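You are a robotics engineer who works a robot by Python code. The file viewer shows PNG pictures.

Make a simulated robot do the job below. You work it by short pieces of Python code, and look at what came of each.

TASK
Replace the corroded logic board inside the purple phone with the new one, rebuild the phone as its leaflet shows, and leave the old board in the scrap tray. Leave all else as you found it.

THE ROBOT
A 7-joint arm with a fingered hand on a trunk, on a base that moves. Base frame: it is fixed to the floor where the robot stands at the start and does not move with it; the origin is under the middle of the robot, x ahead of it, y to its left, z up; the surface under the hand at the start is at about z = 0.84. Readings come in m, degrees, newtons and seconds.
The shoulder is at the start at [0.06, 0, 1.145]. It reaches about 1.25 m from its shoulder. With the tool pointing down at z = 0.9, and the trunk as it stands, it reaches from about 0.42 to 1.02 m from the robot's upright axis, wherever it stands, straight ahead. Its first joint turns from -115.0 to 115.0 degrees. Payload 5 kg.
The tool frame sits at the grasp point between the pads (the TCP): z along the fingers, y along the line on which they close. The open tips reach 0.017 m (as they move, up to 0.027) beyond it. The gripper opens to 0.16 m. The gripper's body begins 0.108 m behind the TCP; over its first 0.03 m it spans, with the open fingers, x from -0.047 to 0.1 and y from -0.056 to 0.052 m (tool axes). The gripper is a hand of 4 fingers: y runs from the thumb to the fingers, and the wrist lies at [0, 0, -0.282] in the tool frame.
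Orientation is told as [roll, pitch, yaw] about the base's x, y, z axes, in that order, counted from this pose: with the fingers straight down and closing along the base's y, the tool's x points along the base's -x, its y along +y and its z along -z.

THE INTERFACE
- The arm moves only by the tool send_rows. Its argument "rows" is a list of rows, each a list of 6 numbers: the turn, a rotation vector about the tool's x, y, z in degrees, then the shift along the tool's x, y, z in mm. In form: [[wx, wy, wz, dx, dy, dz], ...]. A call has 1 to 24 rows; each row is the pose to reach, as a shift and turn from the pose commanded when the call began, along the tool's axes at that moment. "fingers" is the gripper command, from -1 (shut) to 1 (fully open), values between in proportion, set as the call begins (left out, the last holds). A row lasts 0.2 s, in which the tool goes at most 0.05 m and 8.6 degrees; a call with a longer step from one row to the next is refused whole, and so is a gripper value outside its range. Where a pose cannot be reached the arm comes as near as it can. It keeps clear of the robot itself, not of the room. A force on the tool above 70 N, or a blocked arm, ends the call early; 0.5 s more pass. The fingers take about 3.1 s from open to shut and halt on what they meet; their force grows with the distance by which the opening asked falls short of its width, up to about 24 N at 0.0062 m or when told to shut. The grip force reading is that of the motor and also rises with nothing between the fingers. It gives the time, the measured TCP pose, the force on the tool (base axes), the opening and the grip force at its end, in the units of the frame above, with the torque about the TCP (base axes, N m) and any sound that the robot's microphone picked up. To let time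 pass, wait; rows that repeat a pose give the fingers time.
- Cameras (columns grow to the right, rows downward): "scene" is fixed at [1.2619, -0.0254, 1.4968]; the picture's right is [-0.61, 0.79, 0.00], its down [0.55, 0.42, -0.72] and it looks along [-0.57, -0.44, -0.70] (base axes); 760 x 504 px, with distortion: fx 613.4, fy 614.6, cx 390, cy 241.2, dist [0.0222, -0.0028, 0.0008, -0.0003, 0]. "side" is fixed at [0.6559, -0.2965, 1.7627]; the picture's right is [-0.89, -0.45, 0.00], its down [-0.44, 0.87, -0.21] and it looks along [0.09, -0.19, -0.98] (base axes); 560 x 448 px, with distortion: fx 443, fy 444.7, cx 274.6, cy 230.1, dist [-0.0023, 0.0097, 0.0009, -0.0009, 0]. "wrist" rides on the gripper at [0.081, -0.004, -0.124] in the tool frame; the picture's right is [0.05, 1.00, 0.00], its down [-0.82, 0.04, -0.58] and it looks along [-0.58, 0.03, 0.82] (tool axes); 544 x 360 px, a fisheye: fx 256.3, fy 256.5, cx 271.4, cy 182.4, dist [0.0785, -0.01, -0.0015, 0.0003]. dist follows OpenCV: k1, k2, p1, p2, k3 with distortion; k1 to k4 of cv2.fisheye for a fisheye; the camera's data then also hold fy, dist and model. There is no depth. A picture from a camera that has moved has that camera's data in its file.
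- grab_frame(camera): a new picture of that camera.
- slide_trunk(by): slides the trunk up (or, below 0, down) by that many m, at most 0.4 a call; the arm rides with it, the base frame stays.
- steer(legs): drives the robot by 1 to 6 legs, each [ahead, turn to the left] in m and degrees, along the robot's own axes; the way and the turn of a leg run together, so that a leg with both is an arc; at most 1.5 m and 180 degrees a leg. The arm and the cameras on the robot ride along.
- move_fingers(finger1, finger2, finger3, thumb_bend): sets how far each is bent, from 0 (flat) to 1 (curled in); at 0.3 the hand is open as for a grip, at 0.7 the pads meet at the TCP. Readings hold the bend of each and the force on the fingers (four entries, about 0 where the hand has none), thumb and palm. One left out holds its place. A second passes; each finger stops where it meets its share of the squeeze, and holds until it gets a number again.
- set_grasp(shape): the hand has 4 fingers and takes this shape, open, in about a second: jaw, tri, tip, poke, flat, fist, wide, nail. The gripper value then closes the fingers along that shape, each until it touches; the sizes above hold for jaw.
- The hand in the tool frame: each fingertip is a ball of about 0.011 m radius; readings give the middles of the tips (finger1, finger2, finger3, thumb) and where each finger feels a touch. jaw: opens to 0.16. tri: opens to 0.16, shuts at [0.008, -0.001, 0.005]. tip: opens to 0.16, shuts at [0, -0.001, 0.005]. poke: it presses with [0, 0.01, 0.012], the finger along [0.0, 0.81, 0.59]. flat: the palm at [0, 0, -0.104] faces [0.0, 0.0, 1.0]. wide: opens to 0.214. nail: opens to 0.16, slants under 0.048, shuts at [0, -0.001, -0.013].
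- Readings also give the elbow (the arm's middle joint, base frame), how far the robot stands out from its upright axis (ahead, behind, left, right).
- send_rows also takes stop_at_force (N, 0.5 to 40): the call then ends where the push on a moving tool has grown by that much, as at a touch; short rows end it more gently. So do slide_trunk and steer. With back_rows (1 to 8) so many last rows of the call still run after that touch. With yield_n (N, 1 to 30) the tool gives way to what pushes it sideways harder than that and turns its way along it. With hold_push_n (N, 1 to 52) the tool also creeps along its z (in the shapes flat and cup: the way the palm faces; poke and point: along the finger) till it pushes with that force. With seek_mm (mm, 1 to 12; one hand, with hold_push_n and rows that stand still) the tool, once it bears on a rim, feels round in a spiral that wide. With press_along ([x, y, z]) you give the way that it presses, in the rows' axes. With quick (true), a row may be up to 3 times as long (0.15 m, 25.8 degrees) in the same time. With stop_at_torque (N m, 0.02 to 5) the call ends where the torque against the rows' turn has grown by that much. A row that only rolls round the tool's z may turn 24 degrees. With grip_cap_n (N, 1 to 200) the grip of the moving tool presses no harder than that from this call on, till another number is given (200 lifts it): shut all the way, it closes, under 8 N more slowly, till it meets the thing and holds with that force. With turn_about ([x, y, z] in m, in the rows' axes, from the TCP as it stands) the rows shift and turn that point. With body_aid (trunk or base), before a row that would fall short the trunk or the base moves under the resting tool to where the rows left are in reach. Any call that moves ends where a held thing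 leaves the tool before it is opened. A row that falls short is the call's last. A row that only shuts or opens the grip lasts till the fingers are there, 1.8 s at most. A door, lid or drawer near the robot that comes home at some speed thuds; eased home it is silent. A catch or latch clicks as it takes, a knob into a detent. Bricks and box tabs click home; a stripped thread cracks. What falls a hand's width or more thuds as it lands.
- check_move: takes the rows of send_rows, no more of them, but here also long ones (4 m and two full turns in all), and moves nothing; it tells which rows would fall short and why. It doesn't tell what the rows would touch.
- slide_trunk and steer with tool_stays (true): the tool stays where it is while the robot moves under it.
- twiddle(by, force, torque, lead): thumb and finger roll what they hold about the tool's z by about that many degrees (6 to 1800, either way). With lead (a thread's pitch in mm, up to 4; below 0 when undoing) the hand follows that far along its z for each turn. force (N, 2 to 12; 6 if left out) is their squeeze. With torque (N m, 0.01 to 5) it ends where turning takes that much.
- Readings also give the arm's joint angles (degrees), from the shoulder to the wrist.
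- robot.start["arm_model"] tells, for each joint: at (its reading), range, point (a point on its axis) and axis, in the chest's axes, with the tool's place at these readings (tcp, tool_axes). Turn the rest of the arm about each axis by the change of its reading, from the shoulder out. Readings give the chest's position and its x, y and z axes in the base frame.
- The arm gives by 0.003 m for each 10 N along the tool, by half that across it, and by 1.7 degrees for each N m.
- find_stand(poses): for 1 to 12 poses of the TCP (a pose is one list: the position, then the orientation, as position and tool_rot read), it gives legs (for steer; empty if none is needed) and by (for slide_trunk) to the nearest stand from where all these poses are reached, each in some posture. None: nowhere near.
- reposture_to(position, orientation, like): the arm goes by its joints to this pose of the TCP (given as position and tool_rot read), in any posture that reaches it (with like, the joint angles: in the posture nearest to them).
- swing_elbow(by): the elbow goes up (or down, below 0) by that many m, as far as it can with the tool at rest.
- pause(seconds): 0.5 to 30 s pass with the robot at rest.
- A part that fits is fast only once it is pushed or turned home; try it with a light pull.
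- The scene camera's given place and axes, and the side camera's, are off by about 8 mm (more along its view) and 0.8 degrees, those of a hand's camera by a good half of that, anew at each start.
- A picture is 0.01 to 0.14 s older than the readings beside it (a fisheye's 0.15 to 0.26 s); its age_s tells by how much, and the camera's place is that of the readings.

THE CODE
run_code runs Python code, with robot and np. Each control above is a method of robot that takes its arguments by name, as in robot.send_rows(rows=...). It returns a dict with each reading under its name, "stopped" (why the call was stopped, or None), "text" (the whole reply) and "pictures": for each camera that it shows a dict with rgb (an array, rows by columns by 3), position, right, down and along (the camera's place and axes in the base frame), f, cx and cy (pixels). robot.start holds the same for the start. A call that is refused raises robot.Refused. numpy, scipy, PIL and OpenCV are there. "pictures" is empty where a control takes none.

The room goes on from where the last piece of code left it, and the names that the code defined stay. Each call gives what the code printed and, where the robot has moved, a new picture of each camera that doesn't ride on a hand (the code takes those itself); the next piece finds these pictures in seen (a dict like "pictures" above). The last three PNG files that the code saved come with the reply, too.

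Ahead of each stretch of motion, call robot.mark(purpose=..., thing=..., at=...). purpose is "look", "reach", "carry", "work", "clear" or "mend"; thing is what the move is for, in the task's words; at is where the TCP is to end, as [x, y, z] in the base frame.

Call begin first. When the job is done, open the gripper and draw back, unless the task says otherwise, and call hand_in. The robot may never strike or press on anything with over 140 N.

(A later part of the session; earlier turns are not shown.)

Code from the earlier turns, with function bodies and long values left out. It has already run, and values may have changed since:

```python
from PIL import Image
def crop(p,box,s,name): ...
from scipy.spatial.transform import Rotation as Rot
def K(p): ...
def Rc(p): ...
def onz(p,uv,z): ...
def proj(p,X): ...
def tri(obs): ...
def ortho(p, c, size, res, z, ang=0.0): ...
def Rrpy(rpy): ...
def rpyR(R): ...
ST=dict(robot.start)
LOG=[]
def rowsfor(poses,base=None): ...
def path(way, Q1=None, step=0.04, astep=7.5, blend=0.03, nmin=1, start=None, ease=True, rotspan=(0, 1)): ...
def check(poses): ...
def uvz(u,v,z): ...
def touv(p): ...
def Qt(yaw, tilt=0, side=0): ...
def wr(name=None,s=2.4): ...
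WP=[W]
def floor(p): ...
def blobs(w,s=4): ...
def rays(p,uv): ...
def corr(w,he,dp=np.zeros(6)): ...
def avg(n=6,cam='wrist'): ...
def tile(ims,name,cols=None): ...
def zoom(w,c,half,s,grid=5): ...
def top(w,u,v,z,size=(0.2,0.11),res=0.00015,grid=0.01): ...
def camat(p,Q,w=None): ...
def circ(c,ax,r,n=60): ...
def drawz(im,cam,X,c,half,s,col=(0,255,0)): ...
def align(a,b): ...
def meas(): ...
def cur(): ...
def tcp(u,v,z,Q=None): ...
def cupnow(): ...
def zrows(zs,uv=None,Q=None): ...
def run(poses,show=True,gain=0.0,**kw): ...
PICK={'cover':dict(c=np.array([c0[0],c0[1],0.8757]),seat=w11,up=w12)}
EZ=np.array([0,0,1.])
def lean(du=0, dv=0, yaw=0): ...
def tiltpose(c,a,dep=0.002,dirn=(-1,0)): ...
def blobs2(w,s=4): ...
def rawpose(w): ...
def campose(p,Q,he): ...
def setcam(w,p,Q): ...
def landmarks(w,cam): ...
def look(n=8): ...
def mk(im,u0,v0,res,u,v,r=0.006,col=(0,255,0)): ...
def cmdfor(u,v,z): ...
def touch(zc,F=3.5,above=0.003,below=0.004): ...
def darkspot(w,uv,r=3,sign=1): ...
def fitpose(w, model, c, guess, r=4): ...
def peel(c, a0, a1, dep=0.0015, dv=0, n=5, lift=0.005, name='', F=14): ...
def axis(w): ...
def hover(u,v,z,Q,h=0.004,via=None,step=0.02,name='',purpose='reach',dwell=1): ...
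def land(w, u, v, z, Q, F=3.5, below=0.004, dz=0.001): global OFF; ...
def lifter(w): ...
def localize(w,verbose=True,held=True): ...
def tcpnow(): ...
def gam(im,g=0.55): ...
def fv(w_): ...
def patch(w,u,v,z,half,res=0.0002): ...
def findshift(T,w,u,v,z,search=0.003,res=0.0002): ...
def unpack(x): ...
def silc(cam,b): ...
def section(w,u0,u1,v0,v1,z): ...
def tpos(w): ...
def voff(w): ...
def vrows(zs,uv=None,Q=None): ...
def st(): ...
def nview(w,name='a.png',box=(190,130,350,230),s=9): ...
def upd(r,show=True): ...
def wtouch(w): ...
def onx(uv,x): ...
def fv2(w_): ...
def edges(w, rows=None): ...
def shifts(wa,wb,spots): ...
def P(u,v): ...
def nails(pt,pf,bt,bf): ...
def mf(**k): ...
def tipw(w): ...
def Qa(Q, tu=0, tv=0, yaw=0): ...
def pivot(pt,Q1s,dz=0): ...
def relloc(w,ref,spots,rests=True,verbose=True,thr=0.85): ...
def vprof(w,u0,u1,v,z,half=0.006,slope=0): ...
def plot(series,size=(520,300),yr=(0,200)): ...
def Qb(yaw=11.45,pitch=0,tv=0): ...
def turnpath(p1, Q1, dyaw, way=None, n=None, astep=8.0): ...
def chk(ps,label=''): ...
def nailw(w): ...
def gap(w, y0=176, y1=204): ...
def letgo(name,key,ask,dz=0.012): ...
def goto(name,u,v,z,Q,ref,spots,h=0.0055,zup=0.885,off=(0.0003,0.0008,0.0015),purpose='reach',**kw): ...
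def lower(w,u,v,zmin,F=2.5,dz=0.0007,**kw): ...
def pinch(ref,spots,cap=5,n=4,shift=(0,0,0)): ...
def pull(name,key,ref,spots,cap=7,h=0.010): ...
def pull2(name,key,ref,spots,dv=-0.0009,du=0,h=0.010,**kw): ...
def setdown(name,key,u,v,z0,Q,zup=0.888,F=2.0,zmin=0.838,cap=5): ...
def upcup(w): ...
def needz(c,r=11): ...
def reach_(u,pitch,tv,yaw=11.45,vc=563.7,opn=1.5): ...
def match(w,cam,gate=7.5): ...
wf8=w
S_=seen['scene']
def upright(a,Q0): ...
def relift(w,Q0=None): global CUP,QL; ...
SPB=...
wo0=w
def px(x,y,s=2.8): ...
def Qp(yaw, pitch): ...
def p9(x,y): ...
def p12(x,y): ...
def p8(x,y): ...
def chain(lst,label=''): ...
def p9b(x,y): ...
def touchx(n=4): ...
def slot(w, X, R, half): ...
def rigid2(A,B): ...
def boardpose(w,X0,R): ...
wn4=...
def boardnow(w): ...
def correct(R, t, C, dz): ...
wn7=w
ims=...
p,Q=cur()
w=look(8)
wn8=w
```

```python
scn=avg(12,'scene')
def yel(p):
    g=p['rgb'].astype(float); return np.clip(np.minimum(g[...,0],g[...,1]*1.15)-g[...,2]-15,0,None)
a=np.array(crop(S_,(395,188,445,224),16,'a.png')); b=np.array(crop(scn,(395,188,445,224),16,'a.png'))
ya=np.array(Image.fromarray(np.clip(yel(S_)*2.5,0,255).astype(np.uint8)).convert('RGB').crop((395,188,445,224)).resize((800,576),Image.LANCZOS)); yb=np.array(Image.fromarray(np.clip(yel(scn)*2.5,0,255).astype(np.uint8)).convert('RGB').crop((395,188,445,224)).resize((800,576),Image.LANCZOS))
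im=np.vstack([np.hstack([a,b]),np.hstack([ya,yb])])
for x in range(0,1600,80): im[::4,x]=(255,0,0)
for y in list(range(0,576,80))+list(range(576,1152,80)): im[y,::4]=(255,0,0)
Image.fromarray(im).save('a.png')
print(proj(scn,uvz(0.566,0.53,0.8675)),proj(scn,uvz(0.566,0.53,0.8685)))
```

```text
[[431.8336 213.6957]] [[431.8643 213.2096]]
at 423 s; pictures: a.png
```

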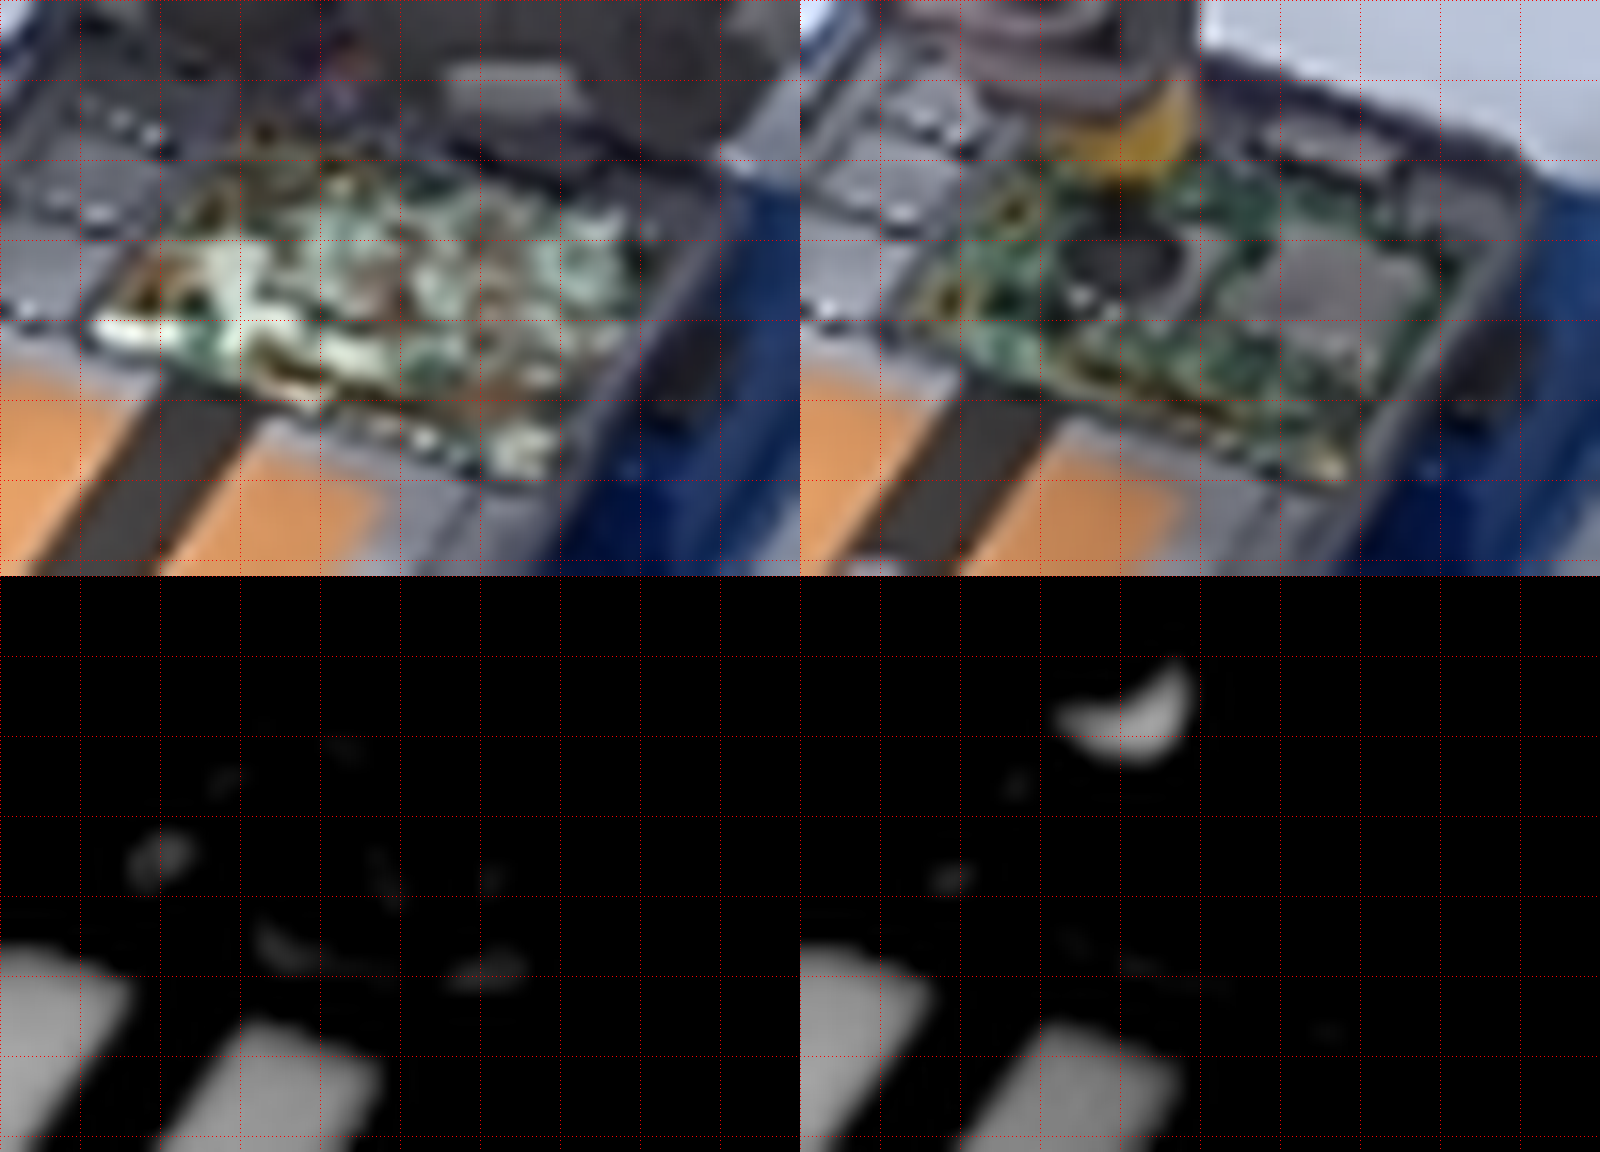

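```python
c=cupnow(); p,Q=cur(); print(c)
zz=lambda z:(p+EZ*(z-c[2]),Q)
r=run([zz(z) for z in (0.866,0.868,0.8695,0.8705,0.8712,0.8712,0.8712,0.8712)]); st()
w=look(8); relloc(w,wo0,SPB); wn9=w; R,t=boardnow(w)
```

```text
[0.5502 0.5618 0.8641]
t 424.4 cup [551.1 558.4 871.3] rot [3.1, 0.0, 107.7] Fuv [ 0.3 -0.  -0.5] T [-0.01, 0.01, 0.01] w 0.0096 stop None
   >> mean force: [-0.3, -0.16, -0.43]
   meas-cmd [ 0.7 -3.2  0.1]
   tips [-0.0001, 0.0152, 0.0056] [0.0001, -0.0149, 0.0039] touch [None, [0.0003, 0.0066, 0.0051], None, [0.0011, -0.0051, 0.0035]] ff [0.1, 14.9, 0.1, 0.1, 14.8, 0.0] 15.5 bend [0.27, 0.68, 0.27, 0.68] idle [0.0303, 0.0954, 0.0039]
  loc n=3+0 rms 0.16 cmd [550.2 561.8 871.2] vis-cmd [ 0.16 -1.36  0.94] [ 0.18 -0.05 -0.26] cup [550.7 560.2 872.1] L [266.5 144.3 272.7 198.2]
  rel n=2+10 rms 1.75 tcp [551.81 561.   919.94] vis-cmd [ 0.33 -1.87  0.22] [ 0.03 -0.04 -0.33]
   board yaw 0.36 centre [551.39 558.14 868.83] res [[0.09, -0.06], [-0.2, -0.13], [-0.06, -0.09], [0.06, 0.04], [0.12, 0.24]]
at 424 s; pictures: scene, side
```

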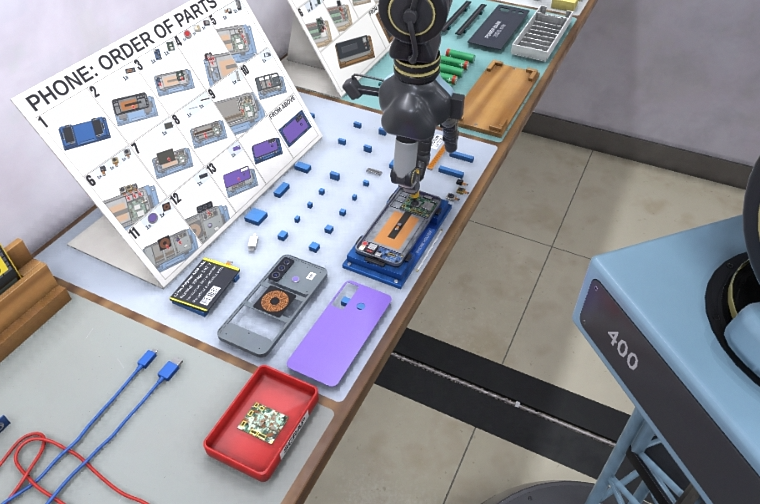

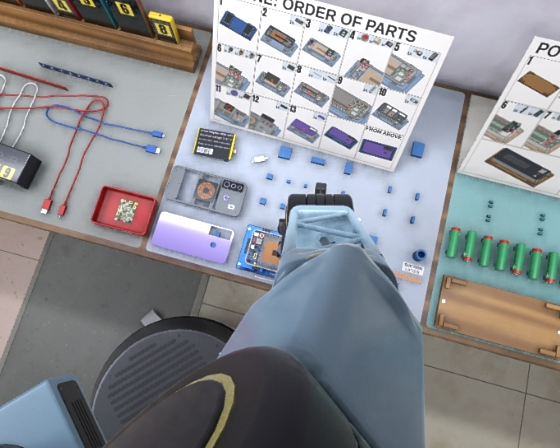

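```python
p,Q=cur(); c=cupnow(); zz=lambda z:(p+EZ*(z-c[2]),Q)
r=run([zz(z) for z in (0.8735,0.8755,0.8735,0.8715,0.870,0.8685,0.867)],grip_cap_n=24); st()
if r['force'][2]>2:
    r=run([zz(z) for z in (0.8655,0.864,0.8625,0.861,0.860,0.860)],stop_at_force=22); st()
w=look(8); relloc(w,wo0,SPB); wn10=w; R,t=boardnow(w)
```

```text
t 426.1 cup [549.8 559.7 869.9] rot [3.1, 0.0, 107.7] Fuv [ 0.2 -0.4  8. ] T [0.03, -0.06, 0.0] w 0.0095 stop None
   meas-cmd [-0.7 -1.9  0.5]
   tips [-0.0001, 0.0152, 0.0056] [0.0001, -0.0149, 0.0039] touch [None, [0.0003, 0.0075, 0.0044], None, [0.0011, -0.0055, 0.0041]] ff [0.0, 22.9, 0.0, 0.0, 23.5, 0.0] 24.0 bend [0.27, 0.68, 0.27, 0.68] idle [0.0303, 0.0954, 0.0039]
t 427.5 cup [548.7 559.3 869.1] rot [3.5, 0.3, 107.8] Fuv [-1.5  1.2 21.5] T [0.0, 0.05, 0.01] w 0.0107 stop None
   meas-cmd [-1.4 -2.8  2.7]
   tips [-0.0001, 0.0152, 0.0056] [-0.0004, -0.0129, 0.002] touch [None, [-0.0004, 0.0092, 0.0049], None, [-0.0006, -0.0037, 0.0031]] ff [0.1, 27.2, 0.0, 0.1, 27.8, 0.0] 24.3 bend [0.27, 0.68, 0.27, 0.68] idle [0.0303, 0.0954, 0.0039]
  loc n=3+0 rms 0.24 cmd [550.2 561.8 860. ] vis-cmd [ 0.03 -1.26  9.15] [-0.22  0.06 -0.26] cup [550.3 558.6 869.1] L [266.6 146.3 275.2 200.6]
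  rel n=2+10 rms 3.07 tcp [551.7  560.89 916.93] vis-cmd [ 0.22 -1.98  8.41] [-0.25  0.04 -0.34]
   board yaw 3.14 centre [550.56 557.51 865.86] res [[0.29, 0.21], [0.17, 0.96], [0.04, 1.43], [-1.85, -2.63], [1.35, 0.02]]
at 428 s; pictures: scene, side
```

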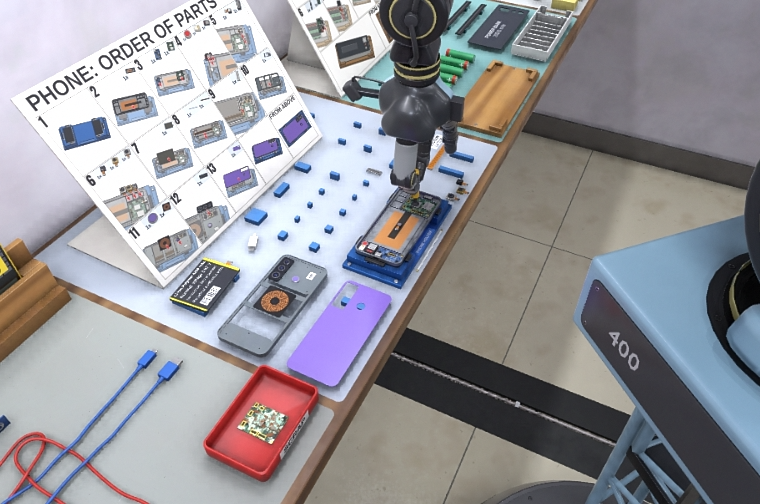

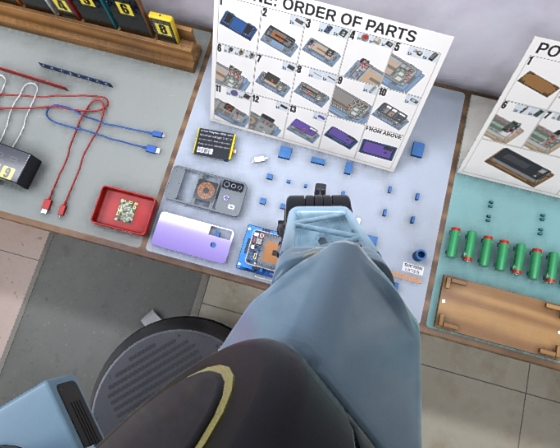

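```python
QL=cur()[1]; c=cupnow(); c[2]=0.8697
run(zrows([0.863,0.8665]),grip_cap_n=16)
ps=[]
for t in np.linspace(0,1,7)[1:]:
    Q=lean(-17*t); ps.append((tcp(c[0],c[1],c[2]-0.0035+0.006*np.sin(np.radians(17*t)),Q),Q))
robot.mark(purpose='work',thing='new board',at=list(ps[-1][0]))
r=run(ps+ps[-1:]); st()
w=look(8); wn11=w; print(axis(w)); nview(w,'b.png',(190,70,350,200),9); print(ST['joint angles'])
```

```text
t 428.4 cup [551.  559.4 869.4] rot [3.4, 0.2, 107.8] Fuv [0.  1.3 6.1] T [0.04, 0.0, -0.01] w 0.009 stop None
   meas-cmd [ 0.8 -2.7  1.1]
t 431.0 cup [550.9 558.7 870.9] rot [-10.5, 1.7, 107.7] Fuv [-1.3 -0.4  5.4] T [0.0, 0.0, -0.01] w 0.0093 stop None
   meas-cmd [ 3.5 -3.1  1.9]
   tips [-0.0001, 0.0152, 0.0056] [0.0, -0.0144, 0.0027] touch [None, [-0.0002, 0.0083, 0.0056], None, [0.0002, -0.0049, 0.0042]] ff [0.0, 15.7, 0.1, 0.0, 16.2, 0.1] 15.8 bend [0.27, 0.68, 0.27, 0.68] idle [0.0303, 0.0954, 0.0039]
  loc n=1+0 rms 0.06 cmd [550.2 561.8 868. ] vis-cmd [-0.47 -1.28  2.57] [-0.6   3.   -0.05] cup [549.5 559.2 870.5] L [267.  145.6 273.5 199.6]
(array([-15.54,  -1.41]), array([-0.0041,  0.0034, -0.009 ]), array([ 0.0256, -0.0866,  0.9959]))
[107.7, 45.5, 26.8, 116.3, 158.6, -29.8, -118.3]
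at 431 s; pictures: scene, side, b.png
```

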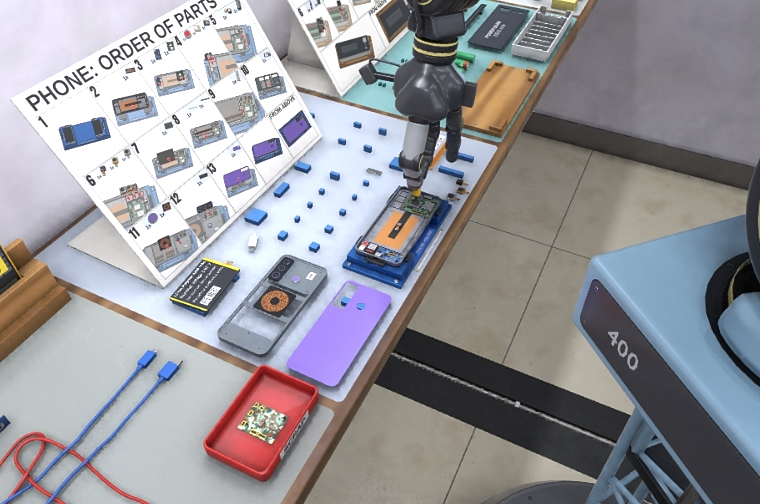

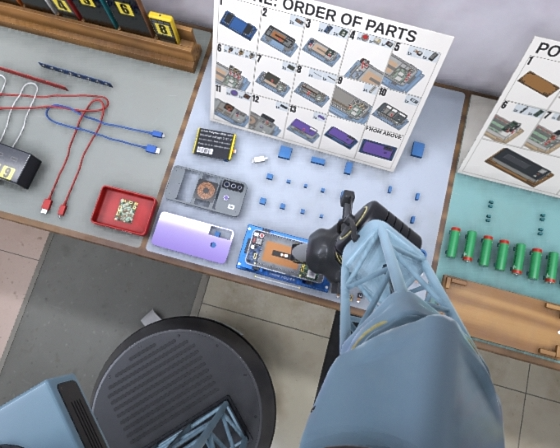

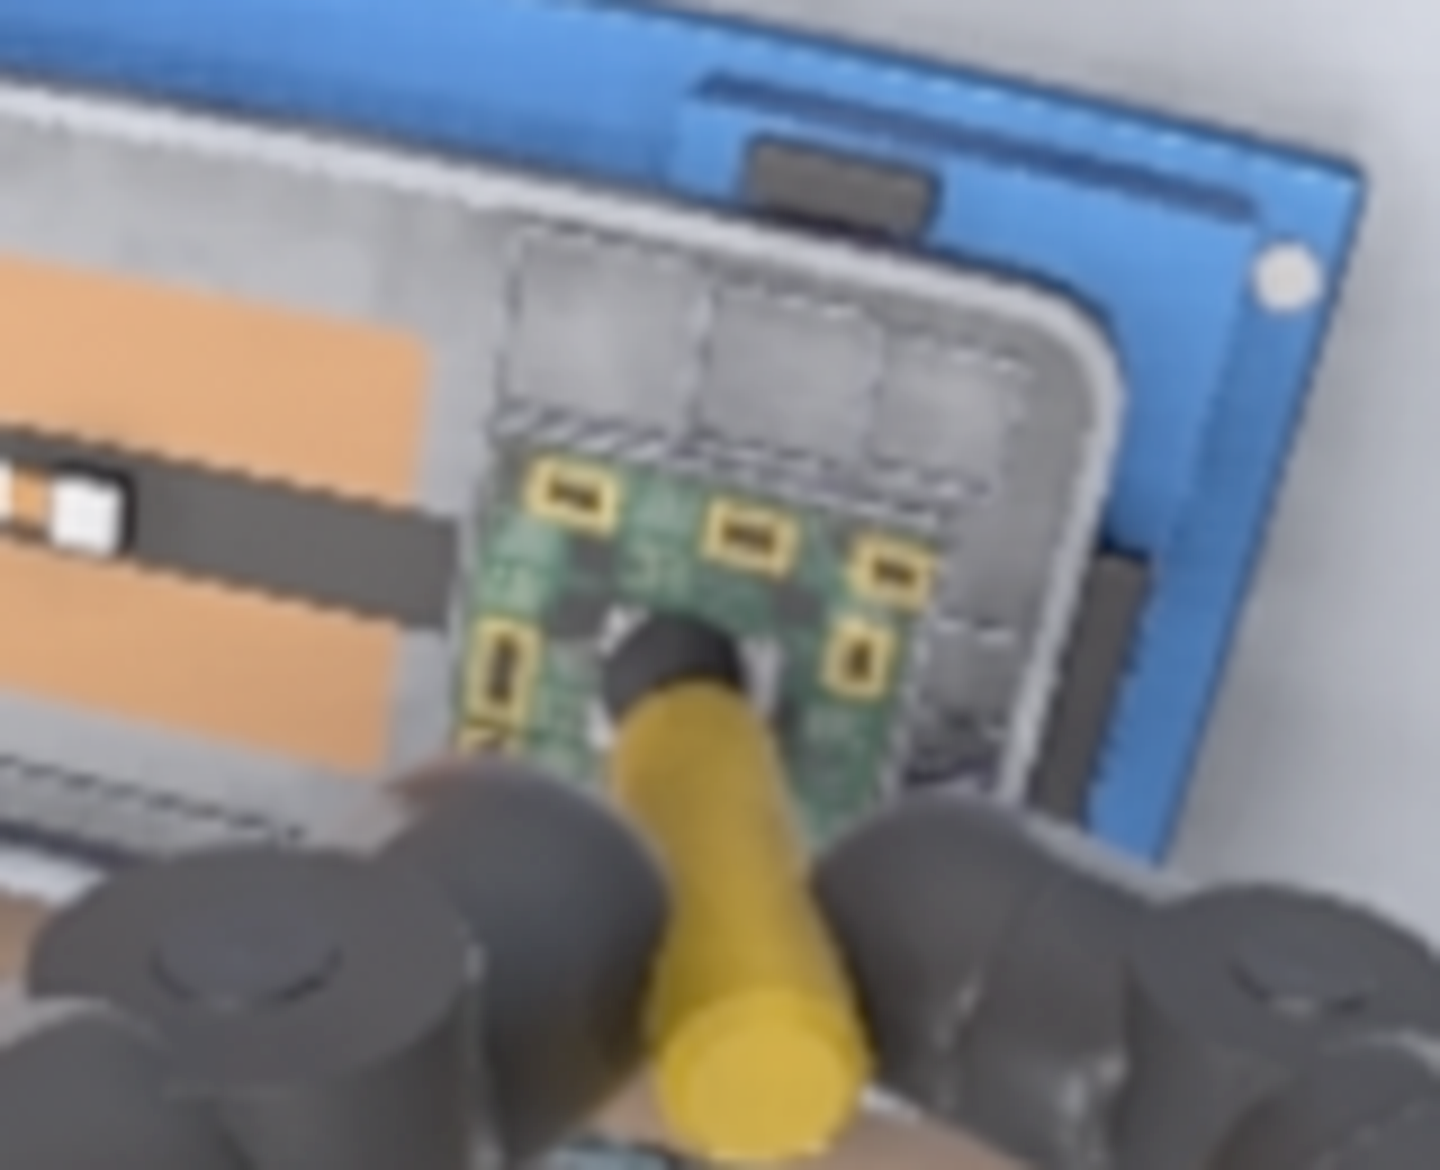

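```python
import inspect
from PIL import Image
w=avg(8)
Image.fromarray(np.clip(w['rgb'],0,255).astype(np.uint8)).resize((1632,1080),Image.LANCZOS).save('a.png')
s=robot.grab_frame(camera='scene')['pictures']['scene']; Image.fromarray(s['rgb']).resize((1520,1008),Image.LANCZOS).save('b.png')
print({k:v for k,v in ST.items() if k not in ('pictures','text')})
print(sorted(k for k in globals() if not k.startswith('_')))
import os; print(os.getcwd(), os.listdir('.'))
```

```text
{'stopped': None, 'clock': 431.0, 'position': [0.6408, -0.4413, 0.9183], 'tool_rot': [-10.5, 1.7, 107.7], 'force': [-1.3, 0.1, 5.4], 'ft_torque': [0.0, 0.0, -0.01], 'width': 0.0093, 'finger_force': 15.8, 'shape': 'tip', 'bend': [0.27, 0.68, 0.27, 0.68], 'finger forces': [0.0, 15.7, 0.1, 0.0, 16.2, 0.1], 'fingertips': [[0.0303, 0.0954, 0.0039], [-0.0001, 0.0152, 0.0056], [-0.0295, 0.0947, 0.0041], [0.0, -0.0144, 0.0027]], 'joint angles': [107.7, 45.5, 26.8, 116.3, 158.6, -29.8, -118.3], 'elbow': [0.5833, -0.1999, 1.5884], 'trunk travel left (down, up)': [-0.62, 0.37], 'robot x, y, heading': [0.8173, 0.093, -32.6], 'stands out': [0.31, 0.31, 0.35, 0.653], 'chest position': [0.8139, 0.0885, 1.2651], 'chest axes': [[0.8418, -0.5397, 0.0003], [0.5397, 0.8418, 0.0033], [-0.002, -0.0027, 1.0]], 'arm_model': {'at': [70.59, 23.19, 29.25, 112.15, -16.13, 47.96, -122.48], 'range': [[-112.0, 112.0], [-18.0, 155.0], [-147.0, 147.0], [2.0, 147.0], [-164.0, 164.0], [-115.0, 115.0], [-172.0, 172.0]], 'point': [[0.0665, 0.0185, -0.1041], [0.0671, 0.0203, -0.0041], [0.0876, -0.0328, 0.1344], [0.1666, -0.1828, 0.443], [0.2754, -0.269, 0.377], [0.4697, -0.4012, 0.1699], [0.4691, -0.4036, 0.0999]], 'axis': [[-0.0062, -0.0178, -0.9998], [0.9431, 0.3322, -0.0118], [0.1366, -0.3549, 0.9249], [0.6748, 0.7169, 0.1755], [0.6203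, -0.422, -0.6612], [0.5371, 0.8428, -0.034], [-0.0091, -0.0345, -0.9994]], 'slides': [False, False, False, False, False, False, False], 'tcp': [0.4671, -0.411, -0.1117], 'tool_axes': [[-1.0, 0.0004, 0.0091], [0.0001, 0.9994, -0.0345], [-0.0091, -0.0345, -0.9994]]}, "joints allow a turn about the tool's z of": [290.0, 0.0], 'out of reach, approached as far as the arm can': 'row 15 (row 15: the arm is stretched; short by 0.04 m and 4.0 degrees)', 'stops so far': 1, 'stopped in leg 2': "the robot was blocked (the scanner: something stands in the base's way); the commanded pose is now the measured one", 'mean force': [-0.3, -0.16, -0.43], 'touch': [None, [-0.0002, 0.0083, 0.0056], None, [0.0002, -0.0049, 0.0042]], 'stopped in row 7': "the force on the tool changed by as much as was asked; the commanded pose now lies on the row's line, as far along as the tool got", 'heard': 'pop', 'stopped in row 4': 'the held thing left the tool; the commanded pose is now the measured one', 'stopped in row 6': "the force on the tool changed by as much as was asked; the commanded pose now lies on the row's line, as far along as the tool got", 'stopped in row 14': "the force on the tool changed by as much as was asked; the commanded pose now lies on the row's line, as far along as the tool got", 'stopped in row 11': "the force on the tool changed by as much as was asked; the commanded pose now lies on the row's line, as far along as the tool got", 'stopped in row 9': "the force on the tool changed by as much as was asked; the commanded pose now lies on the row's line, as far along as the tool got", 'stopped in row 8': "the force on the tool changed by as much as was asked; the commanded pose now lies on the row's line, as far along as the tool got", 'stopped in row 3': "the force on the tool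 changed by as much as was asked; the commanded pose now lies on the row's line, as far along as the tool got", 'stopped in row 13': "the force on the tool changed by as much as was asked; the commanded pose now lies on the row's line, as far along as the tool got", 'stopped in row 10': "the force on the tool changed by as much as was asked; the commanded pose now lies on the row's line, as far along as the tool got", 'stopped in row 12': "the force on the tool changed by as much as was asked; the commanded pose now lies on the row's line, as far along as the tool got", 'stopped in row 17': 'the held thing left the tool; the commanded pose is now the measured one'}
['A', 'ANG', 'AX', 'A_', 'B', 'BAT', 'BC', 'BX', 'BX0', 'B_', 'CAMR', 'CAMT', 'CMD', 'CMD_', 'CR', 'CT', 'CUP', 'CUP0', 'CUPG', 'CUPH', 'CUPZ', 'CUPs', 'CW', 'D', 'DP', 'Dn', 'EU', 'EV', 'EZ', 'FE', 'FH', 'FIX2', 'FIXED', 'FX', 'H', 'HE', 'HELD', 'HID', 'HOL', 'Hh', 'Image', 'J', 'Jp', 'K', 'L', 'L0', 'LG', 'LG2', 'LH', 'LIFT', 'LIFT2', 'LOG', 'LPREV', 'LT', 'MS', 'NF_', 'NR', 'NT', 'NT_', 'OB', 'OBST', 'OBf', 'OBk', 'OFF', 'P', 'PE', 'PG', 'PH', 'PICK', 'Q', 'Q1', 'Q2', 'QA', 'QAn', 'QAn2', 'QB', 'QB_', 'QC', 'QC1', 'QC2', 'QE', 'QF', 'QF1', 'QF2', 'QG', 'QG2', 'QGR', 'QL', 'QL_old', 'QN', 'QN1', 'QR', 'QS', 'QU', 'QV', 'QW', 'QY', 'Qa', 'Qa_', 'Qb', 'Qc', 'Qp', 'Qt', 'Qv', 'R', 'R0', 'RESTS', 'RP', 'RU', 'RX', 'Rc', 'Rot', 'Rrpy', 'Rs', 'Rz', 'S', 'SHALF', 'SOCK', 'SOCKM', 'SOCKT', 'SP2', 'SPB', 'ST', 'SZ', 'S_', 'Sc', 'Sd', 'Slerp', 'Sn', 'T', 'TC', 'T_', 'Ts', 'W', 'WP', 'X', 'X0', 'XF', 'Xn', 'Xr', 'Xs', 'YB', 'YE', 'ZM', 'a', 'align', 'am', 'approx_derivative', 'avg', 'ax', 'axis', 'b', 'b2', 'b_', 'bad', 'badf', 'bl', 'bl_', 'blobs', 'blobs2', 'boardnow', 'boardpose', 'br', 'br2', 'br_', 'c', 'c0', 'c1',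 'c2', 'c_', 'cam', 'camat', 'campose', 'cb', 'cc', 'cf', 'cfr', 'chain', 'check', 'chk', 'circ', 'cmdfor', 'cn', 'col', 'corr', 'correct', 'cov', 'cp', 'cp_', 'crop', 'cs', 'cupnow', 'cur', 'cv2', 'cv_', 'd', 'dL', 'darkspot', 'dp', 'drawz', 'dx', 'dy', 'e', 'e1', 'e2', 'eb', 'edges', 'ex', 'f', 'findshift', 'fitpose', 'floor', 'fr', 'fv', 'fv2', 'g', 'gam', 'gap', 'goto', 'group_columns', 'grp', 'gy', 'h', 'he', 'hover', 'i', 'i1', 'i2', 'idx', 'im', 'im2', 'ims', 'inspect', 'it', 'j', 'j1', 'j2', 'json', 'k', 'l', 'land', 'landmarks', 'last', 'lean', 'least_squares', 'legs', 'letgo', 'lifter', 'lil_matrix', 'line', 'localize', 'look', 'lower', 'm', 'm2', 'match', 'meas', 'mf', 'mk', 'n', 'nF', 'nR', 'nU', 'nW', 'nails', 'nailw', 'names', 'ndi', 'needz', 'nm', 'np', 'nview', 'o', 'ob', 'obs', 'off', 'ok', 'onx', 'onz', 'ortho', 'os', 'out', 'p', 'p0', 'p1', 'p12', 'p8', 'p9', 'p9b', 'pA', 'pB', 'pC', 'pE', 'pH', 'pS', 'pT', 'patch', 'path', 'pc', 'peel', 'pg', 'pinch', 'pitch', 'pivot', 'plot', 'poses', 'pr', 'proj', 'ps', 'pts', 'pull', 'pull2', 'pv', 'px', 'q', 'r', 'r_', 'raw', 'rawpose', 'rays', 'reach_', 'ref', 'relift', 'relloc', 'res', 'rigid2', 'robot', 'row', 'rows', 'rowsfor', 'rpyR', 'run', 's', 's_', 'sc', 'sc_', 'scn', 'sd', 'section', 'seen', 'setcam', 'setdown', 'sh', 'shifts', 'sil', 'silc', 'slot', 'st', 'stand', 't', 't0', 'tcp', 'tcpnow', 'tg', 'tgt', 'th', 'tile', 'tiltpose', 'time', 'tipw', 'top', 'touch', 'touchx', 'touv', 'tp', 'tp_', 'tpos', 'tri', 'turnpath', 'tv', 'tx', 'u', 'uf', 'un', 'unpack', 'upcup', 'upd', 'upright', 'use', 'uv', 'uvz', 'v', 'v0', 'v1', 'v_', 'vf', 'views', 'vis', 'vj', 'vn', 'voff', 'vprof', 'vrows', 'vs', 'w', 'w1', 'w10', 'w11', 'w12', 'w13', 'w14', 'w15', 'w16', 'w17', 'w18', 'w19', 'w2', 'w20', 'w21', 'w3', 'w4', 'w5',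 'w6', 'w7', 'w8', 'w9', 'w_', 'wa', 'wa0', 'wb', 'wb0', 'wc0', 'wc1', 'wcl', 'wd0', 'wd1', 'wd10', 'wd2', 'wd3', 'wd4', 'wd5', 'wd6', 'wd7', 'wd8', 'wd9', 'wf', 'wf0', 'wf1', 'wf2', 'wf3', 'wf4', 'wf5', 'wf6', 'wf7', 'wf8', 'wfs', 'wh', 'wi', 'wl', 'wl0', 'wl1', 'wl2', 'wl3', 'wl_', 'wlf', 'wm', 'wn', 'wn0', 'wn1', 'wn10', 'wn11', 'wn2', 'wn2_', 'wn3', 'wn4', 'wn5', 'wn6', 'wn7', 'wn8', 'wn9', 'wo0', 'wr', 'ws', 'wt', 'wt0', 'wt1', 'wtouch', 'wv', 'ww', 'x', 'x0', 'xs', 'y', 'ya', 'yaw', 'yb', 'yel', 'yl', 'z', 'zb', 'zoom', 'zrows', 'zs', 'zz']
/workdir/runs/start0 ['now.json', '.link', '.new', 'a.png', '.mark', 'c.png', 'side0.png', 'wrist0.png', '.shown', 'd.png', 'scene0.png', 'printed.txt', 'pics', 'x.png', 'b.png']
at 431 s; pictures: a.png, b.png
```

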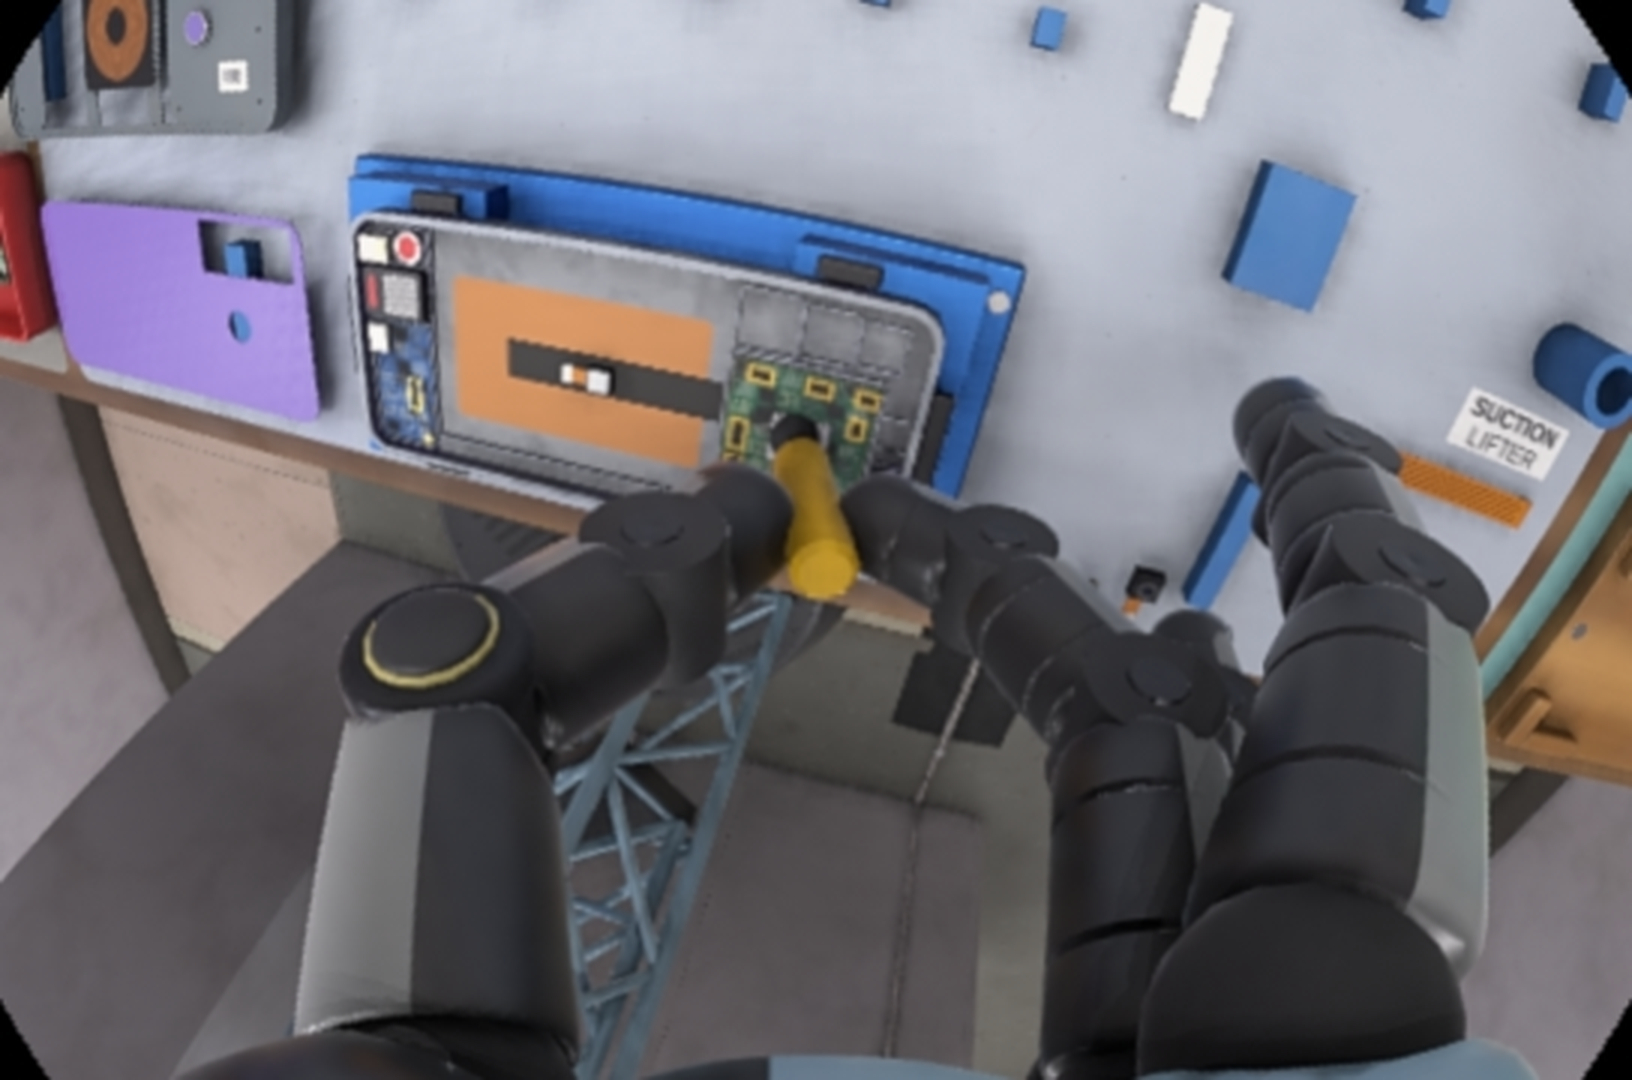

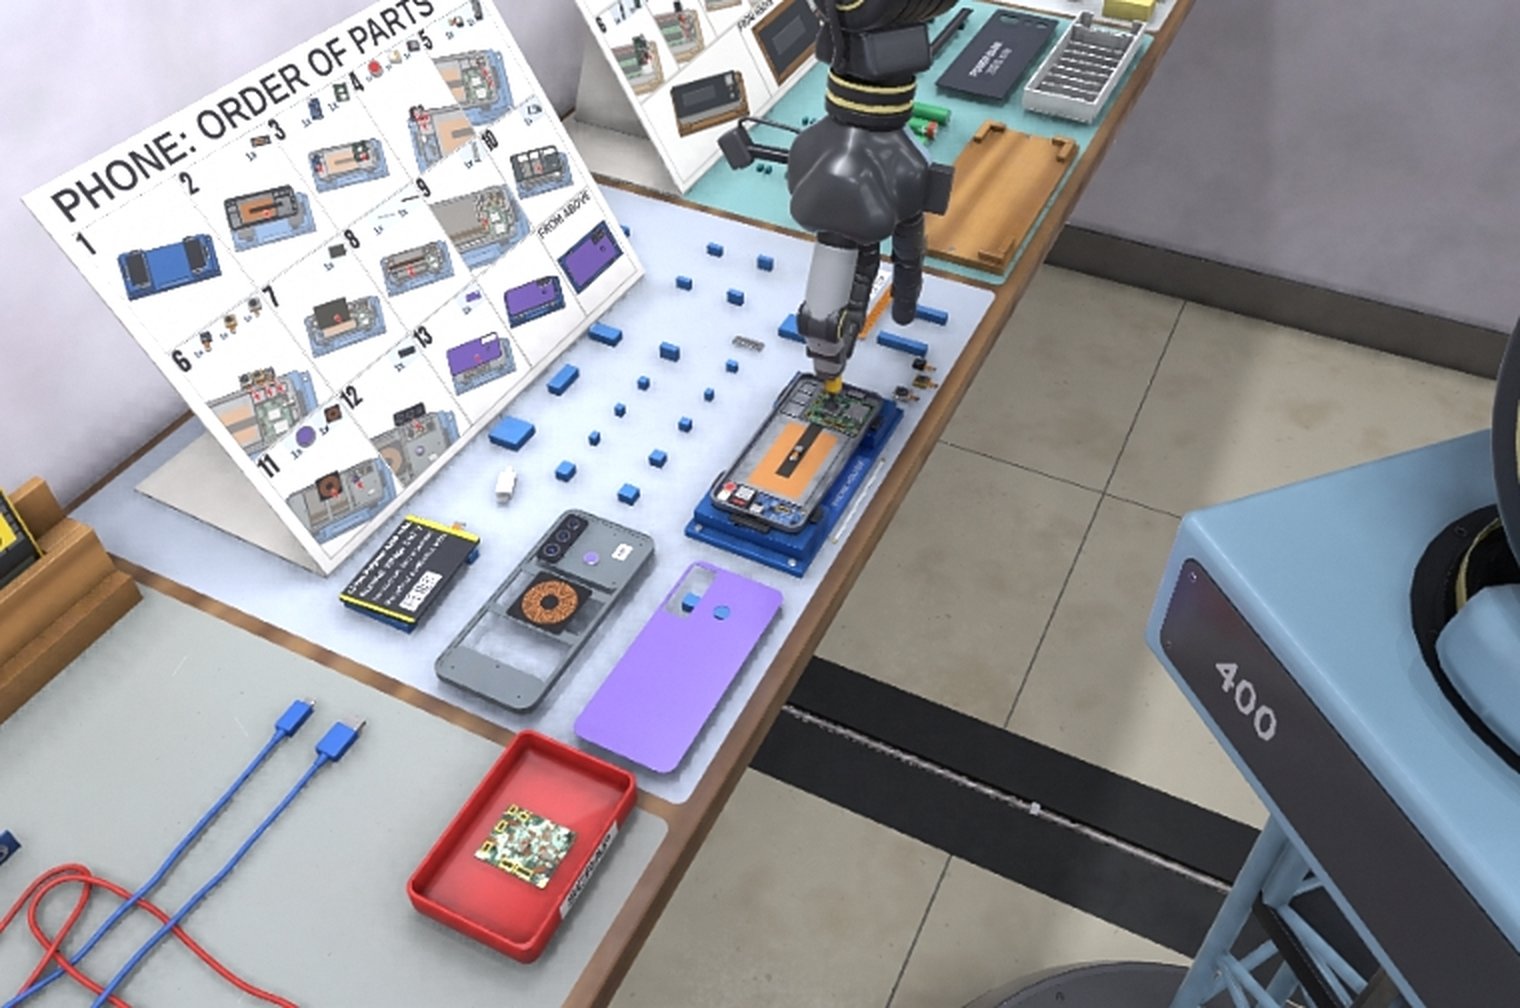

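```python
for k in PICK: print(k,list(PICK[k].keys()))
for r in LOG:
    if 'heard' in r: print(r['clock'],r['heard'],(touv(np.array(r['position']))*1000).round(1),r['force'],r['shape'],r['finger_force'],r['stopped'] and r['stopped'][:30])
```

```text
cover ['c', 'seat', 'up', 'rest', 'restpic']
frame ['c', 'seat', 'up', 'hang', 'lean', 'rest', 'restpic', 'left']
bracket ['seat', 'cmd', 'touch', 'tips', 'up', 'rest', 'restcmd', 'left']
flex ['seat', 'cmd', 'touch', 'tips', 'up', 'rest', 'restcmd', 'resttips', 'left']
antenna ['seat', 'cmd', 'touch', 'tips', 'hover']
big ['seat', 'cmd', 'touch', 'tips', 'hover', 'up', 'rest', 'restcmd', 'resttips', 'left']
mid ['hover', 'seat', 'cmd', 'touch', 'tips', 'up', 'rest', 'restcmd', 'resttips', 'left']
small ['hover', 'seat', 'cmd', 'touch', 'tips', 'up', 'rest', 'restcmd', 'resttips', 'left']
battery ['hover', 'seat', 'cmd', 'Q', 'CUP', 'pressed', 'pressedcmd', 'up', 'rest', 'restcmd', 'left']
front ['hover', 'seat', 'cmd', 'touch', 'tips', 'up', 'rest', 'restcmd', 'resttips', 'left']
board ['hover', 'pressed', 'pressedcmd', 'Q', 'CUP', 'up']
44.0 pop [601.5 557.7 932.8] [0.6, 0.1, -0.2] tip 23.8 None
73.6 pop [565.4 565.3 926.3] [1.8, -0.1, -0.8] tip 15.7 None
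141.8 pop [566.1 551.4 888. ] [-1.2, 3.2, 2.5] tip 14.2 None
143.3 pop, snap [562.5 553.4 888. ] [0.4, -0.5, 0.8] tip 0.2 None
145.6 snap [562.  552.5 887.8] [-0.3, 2.2, 0.4] tip 10.2 None
147.6 pop [562.4 552.5 894.4] [0.0, -0.4, 0.5] tip 14.7 None
167.3 pop [593.1 545.4 892.5] [-0.1, -0.2, 0.7] fingers 6.5 None
181.4 pop [593.3 529.7 887.4] [-3.6, 0.9, 6.3] fingers 3.4 None
182.7 snap [595.5 531.3 887.9] [-2.2, 1.0, 3.7] fingers 2.4 None
189.1 pop [591.5 532.1 888.6] [-0.4, 0.7, 0.2] fingers 0.0 stopped in row 3: the held thi
203.7 pop [562.9 584.8 868.2] [-1.3, 2.5, 1.3] nail 7.9 stopped in row 4: the held thi
205.5 snap [562.7 586.4 887.3] [-0.8, 1.0, 0.1] nail 8.2 None
221.8 pop [564.4 583.  868.9] [1.1, -2.5, 1.7] nail 0.1 stopped in row 3: the force on
222.7 snap [562.5 584.5 868.6] [1.3, -2.2, 2.0] nail 0.0 None
226.2 pop [563.8 582.6 879.2] [-1.0, -0.1, 0.0] nail 7.6 None
246.7 pop [549.9 583.6 878.3] [-0.4, -0.4, -0.7] nail 10.8 None
262.4 pop [536.6 583.3 878.1] [-0.2, -0.4, 0.5] nail 11.2 None
287.5 pop [614.7 564.6 931.2] [-0.9, -0.3, -0.3] tip 16.4 None
319.2 pop [533.2 561.3 867. ] [1.0, -3.4, 1.4] nail 10.0 None
353.7 pop [551.6 553.2 929.3] [-0.3, 0.0, -0.6] tip 16.0 None
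at 431 s; pictures: none, as the robot has not moved
```

```python
for nm in ['wn%d'%i for i in range(12)]:
    w_=globals()[nm]; print(nm,(tpos(w_)*1000).round(1), w_.get('cup') is not None and (w_['cup']*1000).round(1))
for k in ['hover','pressed','up']:
    w_=PICK['board'][k]; print(k,(tpos(w_)*1000).round(1), w_.get('cup') is not None and (w_['cup']*1000).round(1))
print(len(WP))
for i in range(len(WP)-45,len(WP)):
    w_=WP[i]; print(i,(tpos(w_)*1000).round(1),np.round(Rot.from_matrix(w_['vis'][1]@Qt(0).T).as_euler('xyz',degrees=True),1))
```

```text
wn0 [1463.1  772.3  934.5] [1463.5  775.9  885.8]
wn1 [1462.2  775.2  898.3] [1461.3  778.3  849.6]
wn2 [564.  575.3 903. ] False
wn3 [1460.5  777.8  903.9] [1459.1  781.2  855.2]
wn4 [553.4 558.2 927.4] [552.2 557.2 878.9]
wn5 [553.2 560.5 921.7] [551.9 560.  874.3]
wn6 [552.1 561.  918. ] [551.1 559.9 870.1]
wn7 [552.3 561.2 917.6] [551.1 559.9 869.8]
wn8 [552.3 560.7 916.9] [550.5 559.5 869.2]
wn9 [551.8 561.  919.9] [550.7 560.2 872.1]
wn10 [551.7 560.9 916.9] [550.3 558.6 869.1]
wn11 [539.3 561.6 917.9] [549.5 559.2 870.5]
hover [551.8 553.4 924.6] [549.2 555.6 876.1]
pressed [552.2 553.4 917.4] [550.8 554.7 868.8]
up [551.9 553.  927.6] [550.2 554.8 879. ]
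169
124 [822.6 761.5 941.2] [  3.3  -2.  101.4]
125 [532.8 561.5 873.3] [ 8.  -5.8 11.6]
126 [533.5 562.7 874.5] [ 8.2 -6.  11.6]
127 [535.7 561.1 869. ] [ 8.1 -5.9 11.5]
128 [533.9 561.7 867.3] [ 5.6 -5.8 11.4]
129 [533.9 563.3 867.3] [ 5.7 -6.  11.4]
130 [536.2 562.4 869.5] [ 3.3 -9.4 11.8]
131 [533.7 562.8 867.1] [ 3.1 -9.6 11.8]
132 [533.9 563.2 867. ] [ 3.1 -9.5 11.8]
133 [534.1 563.2 874.9] [ 3.2 -9.6 11.7]
134 [611.3 560.3 866.4] [  2.9 -10.1  11.7]
135 [611.5 559.8 880.9] [  3.  -10.   11.6]
136 [821.5 761.4 939.3] [  3.6  -0.  101.4]
137 [820.6 759.4 904.8] [  3.6  -0.1 101.3]
138 [832.5 761.5 908.5] [ 18.5   0.1 101.3]
139 [551.8 553.4 924.6] [  6.4  -0.6 101.1]
140 [552.2 553.4 917.4] [  5.   -1.3 101.4]
141 [551.9 553.  927.6] [  4.9  -1.4 101.4]
142 [960.8 568.5 910. ] [  5.   -1.5 101.5]
143 [974.4 569.1 902.2] [ 20.   -1.1 101. ]
144 [1463.1  772.3  934.5] [  1.4  -1.2 101.3]
145 [1462.2  775.2  898.3] [ 3.1 -1.7 92.5]
146 [1462.3  778.4  892.5] [ 3.1 -1.7 92.5]
147 [1460.5  777.8  903.9] [ 3.  -1.7 92.5]
148 [1114.6  716.5  974.9] [ 3.2 -1.5 96.9]
149 [1114.6  716.5  974.9] [ 3.1 -1.5 97.1]
150 [1149.8  801.4  904.2] [-0.3 -8.1 71.6]
151 [1149.4  802.2  872.4] [-0.3 -8.1 71.6]
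152 [1152.5  803.2  858.9] [-0.2 -8.1 71.5]
153 [1152.6  803.3  858.9] [-0.2 -8.1 71.5]
154 [1037.6  796.4  895.6] [  0.1  73.9 107.8]
155 [1039.3  796.4  884.9] [ -0.6  74.  107.2]
156 [1037.9  791.9  884.2] [  0.3  79.2 108.1]
157 [1039.4  793.3  926.9] [ 3.1  0.2 10.7]
158 [1037.1  795.9  893. ] [ 3.4  0.2 10.7]
159 [1038.7  795.9  892.7] [ 3.3  0.1 10.8]
160 [1036.9  797.1  894.3] [ 3.3  0.1 10.8]
161 [553.4 558.2 927.4] [  3.4   0.1 106.4]
162 [553.2 560.5 921.7] [  3.3   0.  108.2]
163 [552.1 561.  918. ] [  3.2  -0.  107.7]
164 [552.3 561.2 917.6] [  3.2  -0.  107.7]
165 [552.3 560.7 916.9] [  3.4   0.  107.7]
166 [551.8 561.  919.9] [  3.3   0.1 107.7]
167 [551.7 560.9 916.9] [  3.5   0.4 107.6]
168 [539.3 561.6 917.9] [-10.5   1.7 107.7]
at 431 s; pictures: none, as the robot has not moved
```

```python
def T_(w_,z=0.8675,c=(0.551,0.560),size=(0.066,0.078),res=0.00013): return gam(top(w_,c[0],c[1],z,size,res,0.01),0.7)
ims=[T_(PICK['board']['hover']),T_(wn8),T_(wn11),T_(PICK['board']['pressed']),T_(wn10),T_(WP[135])]
Image.fromarray(np.vstack([np.hstack(ims[:3]),np.hstack(ims[3:])])).save('a.png')
```

```text
at 431 s; pictures: a.png
```

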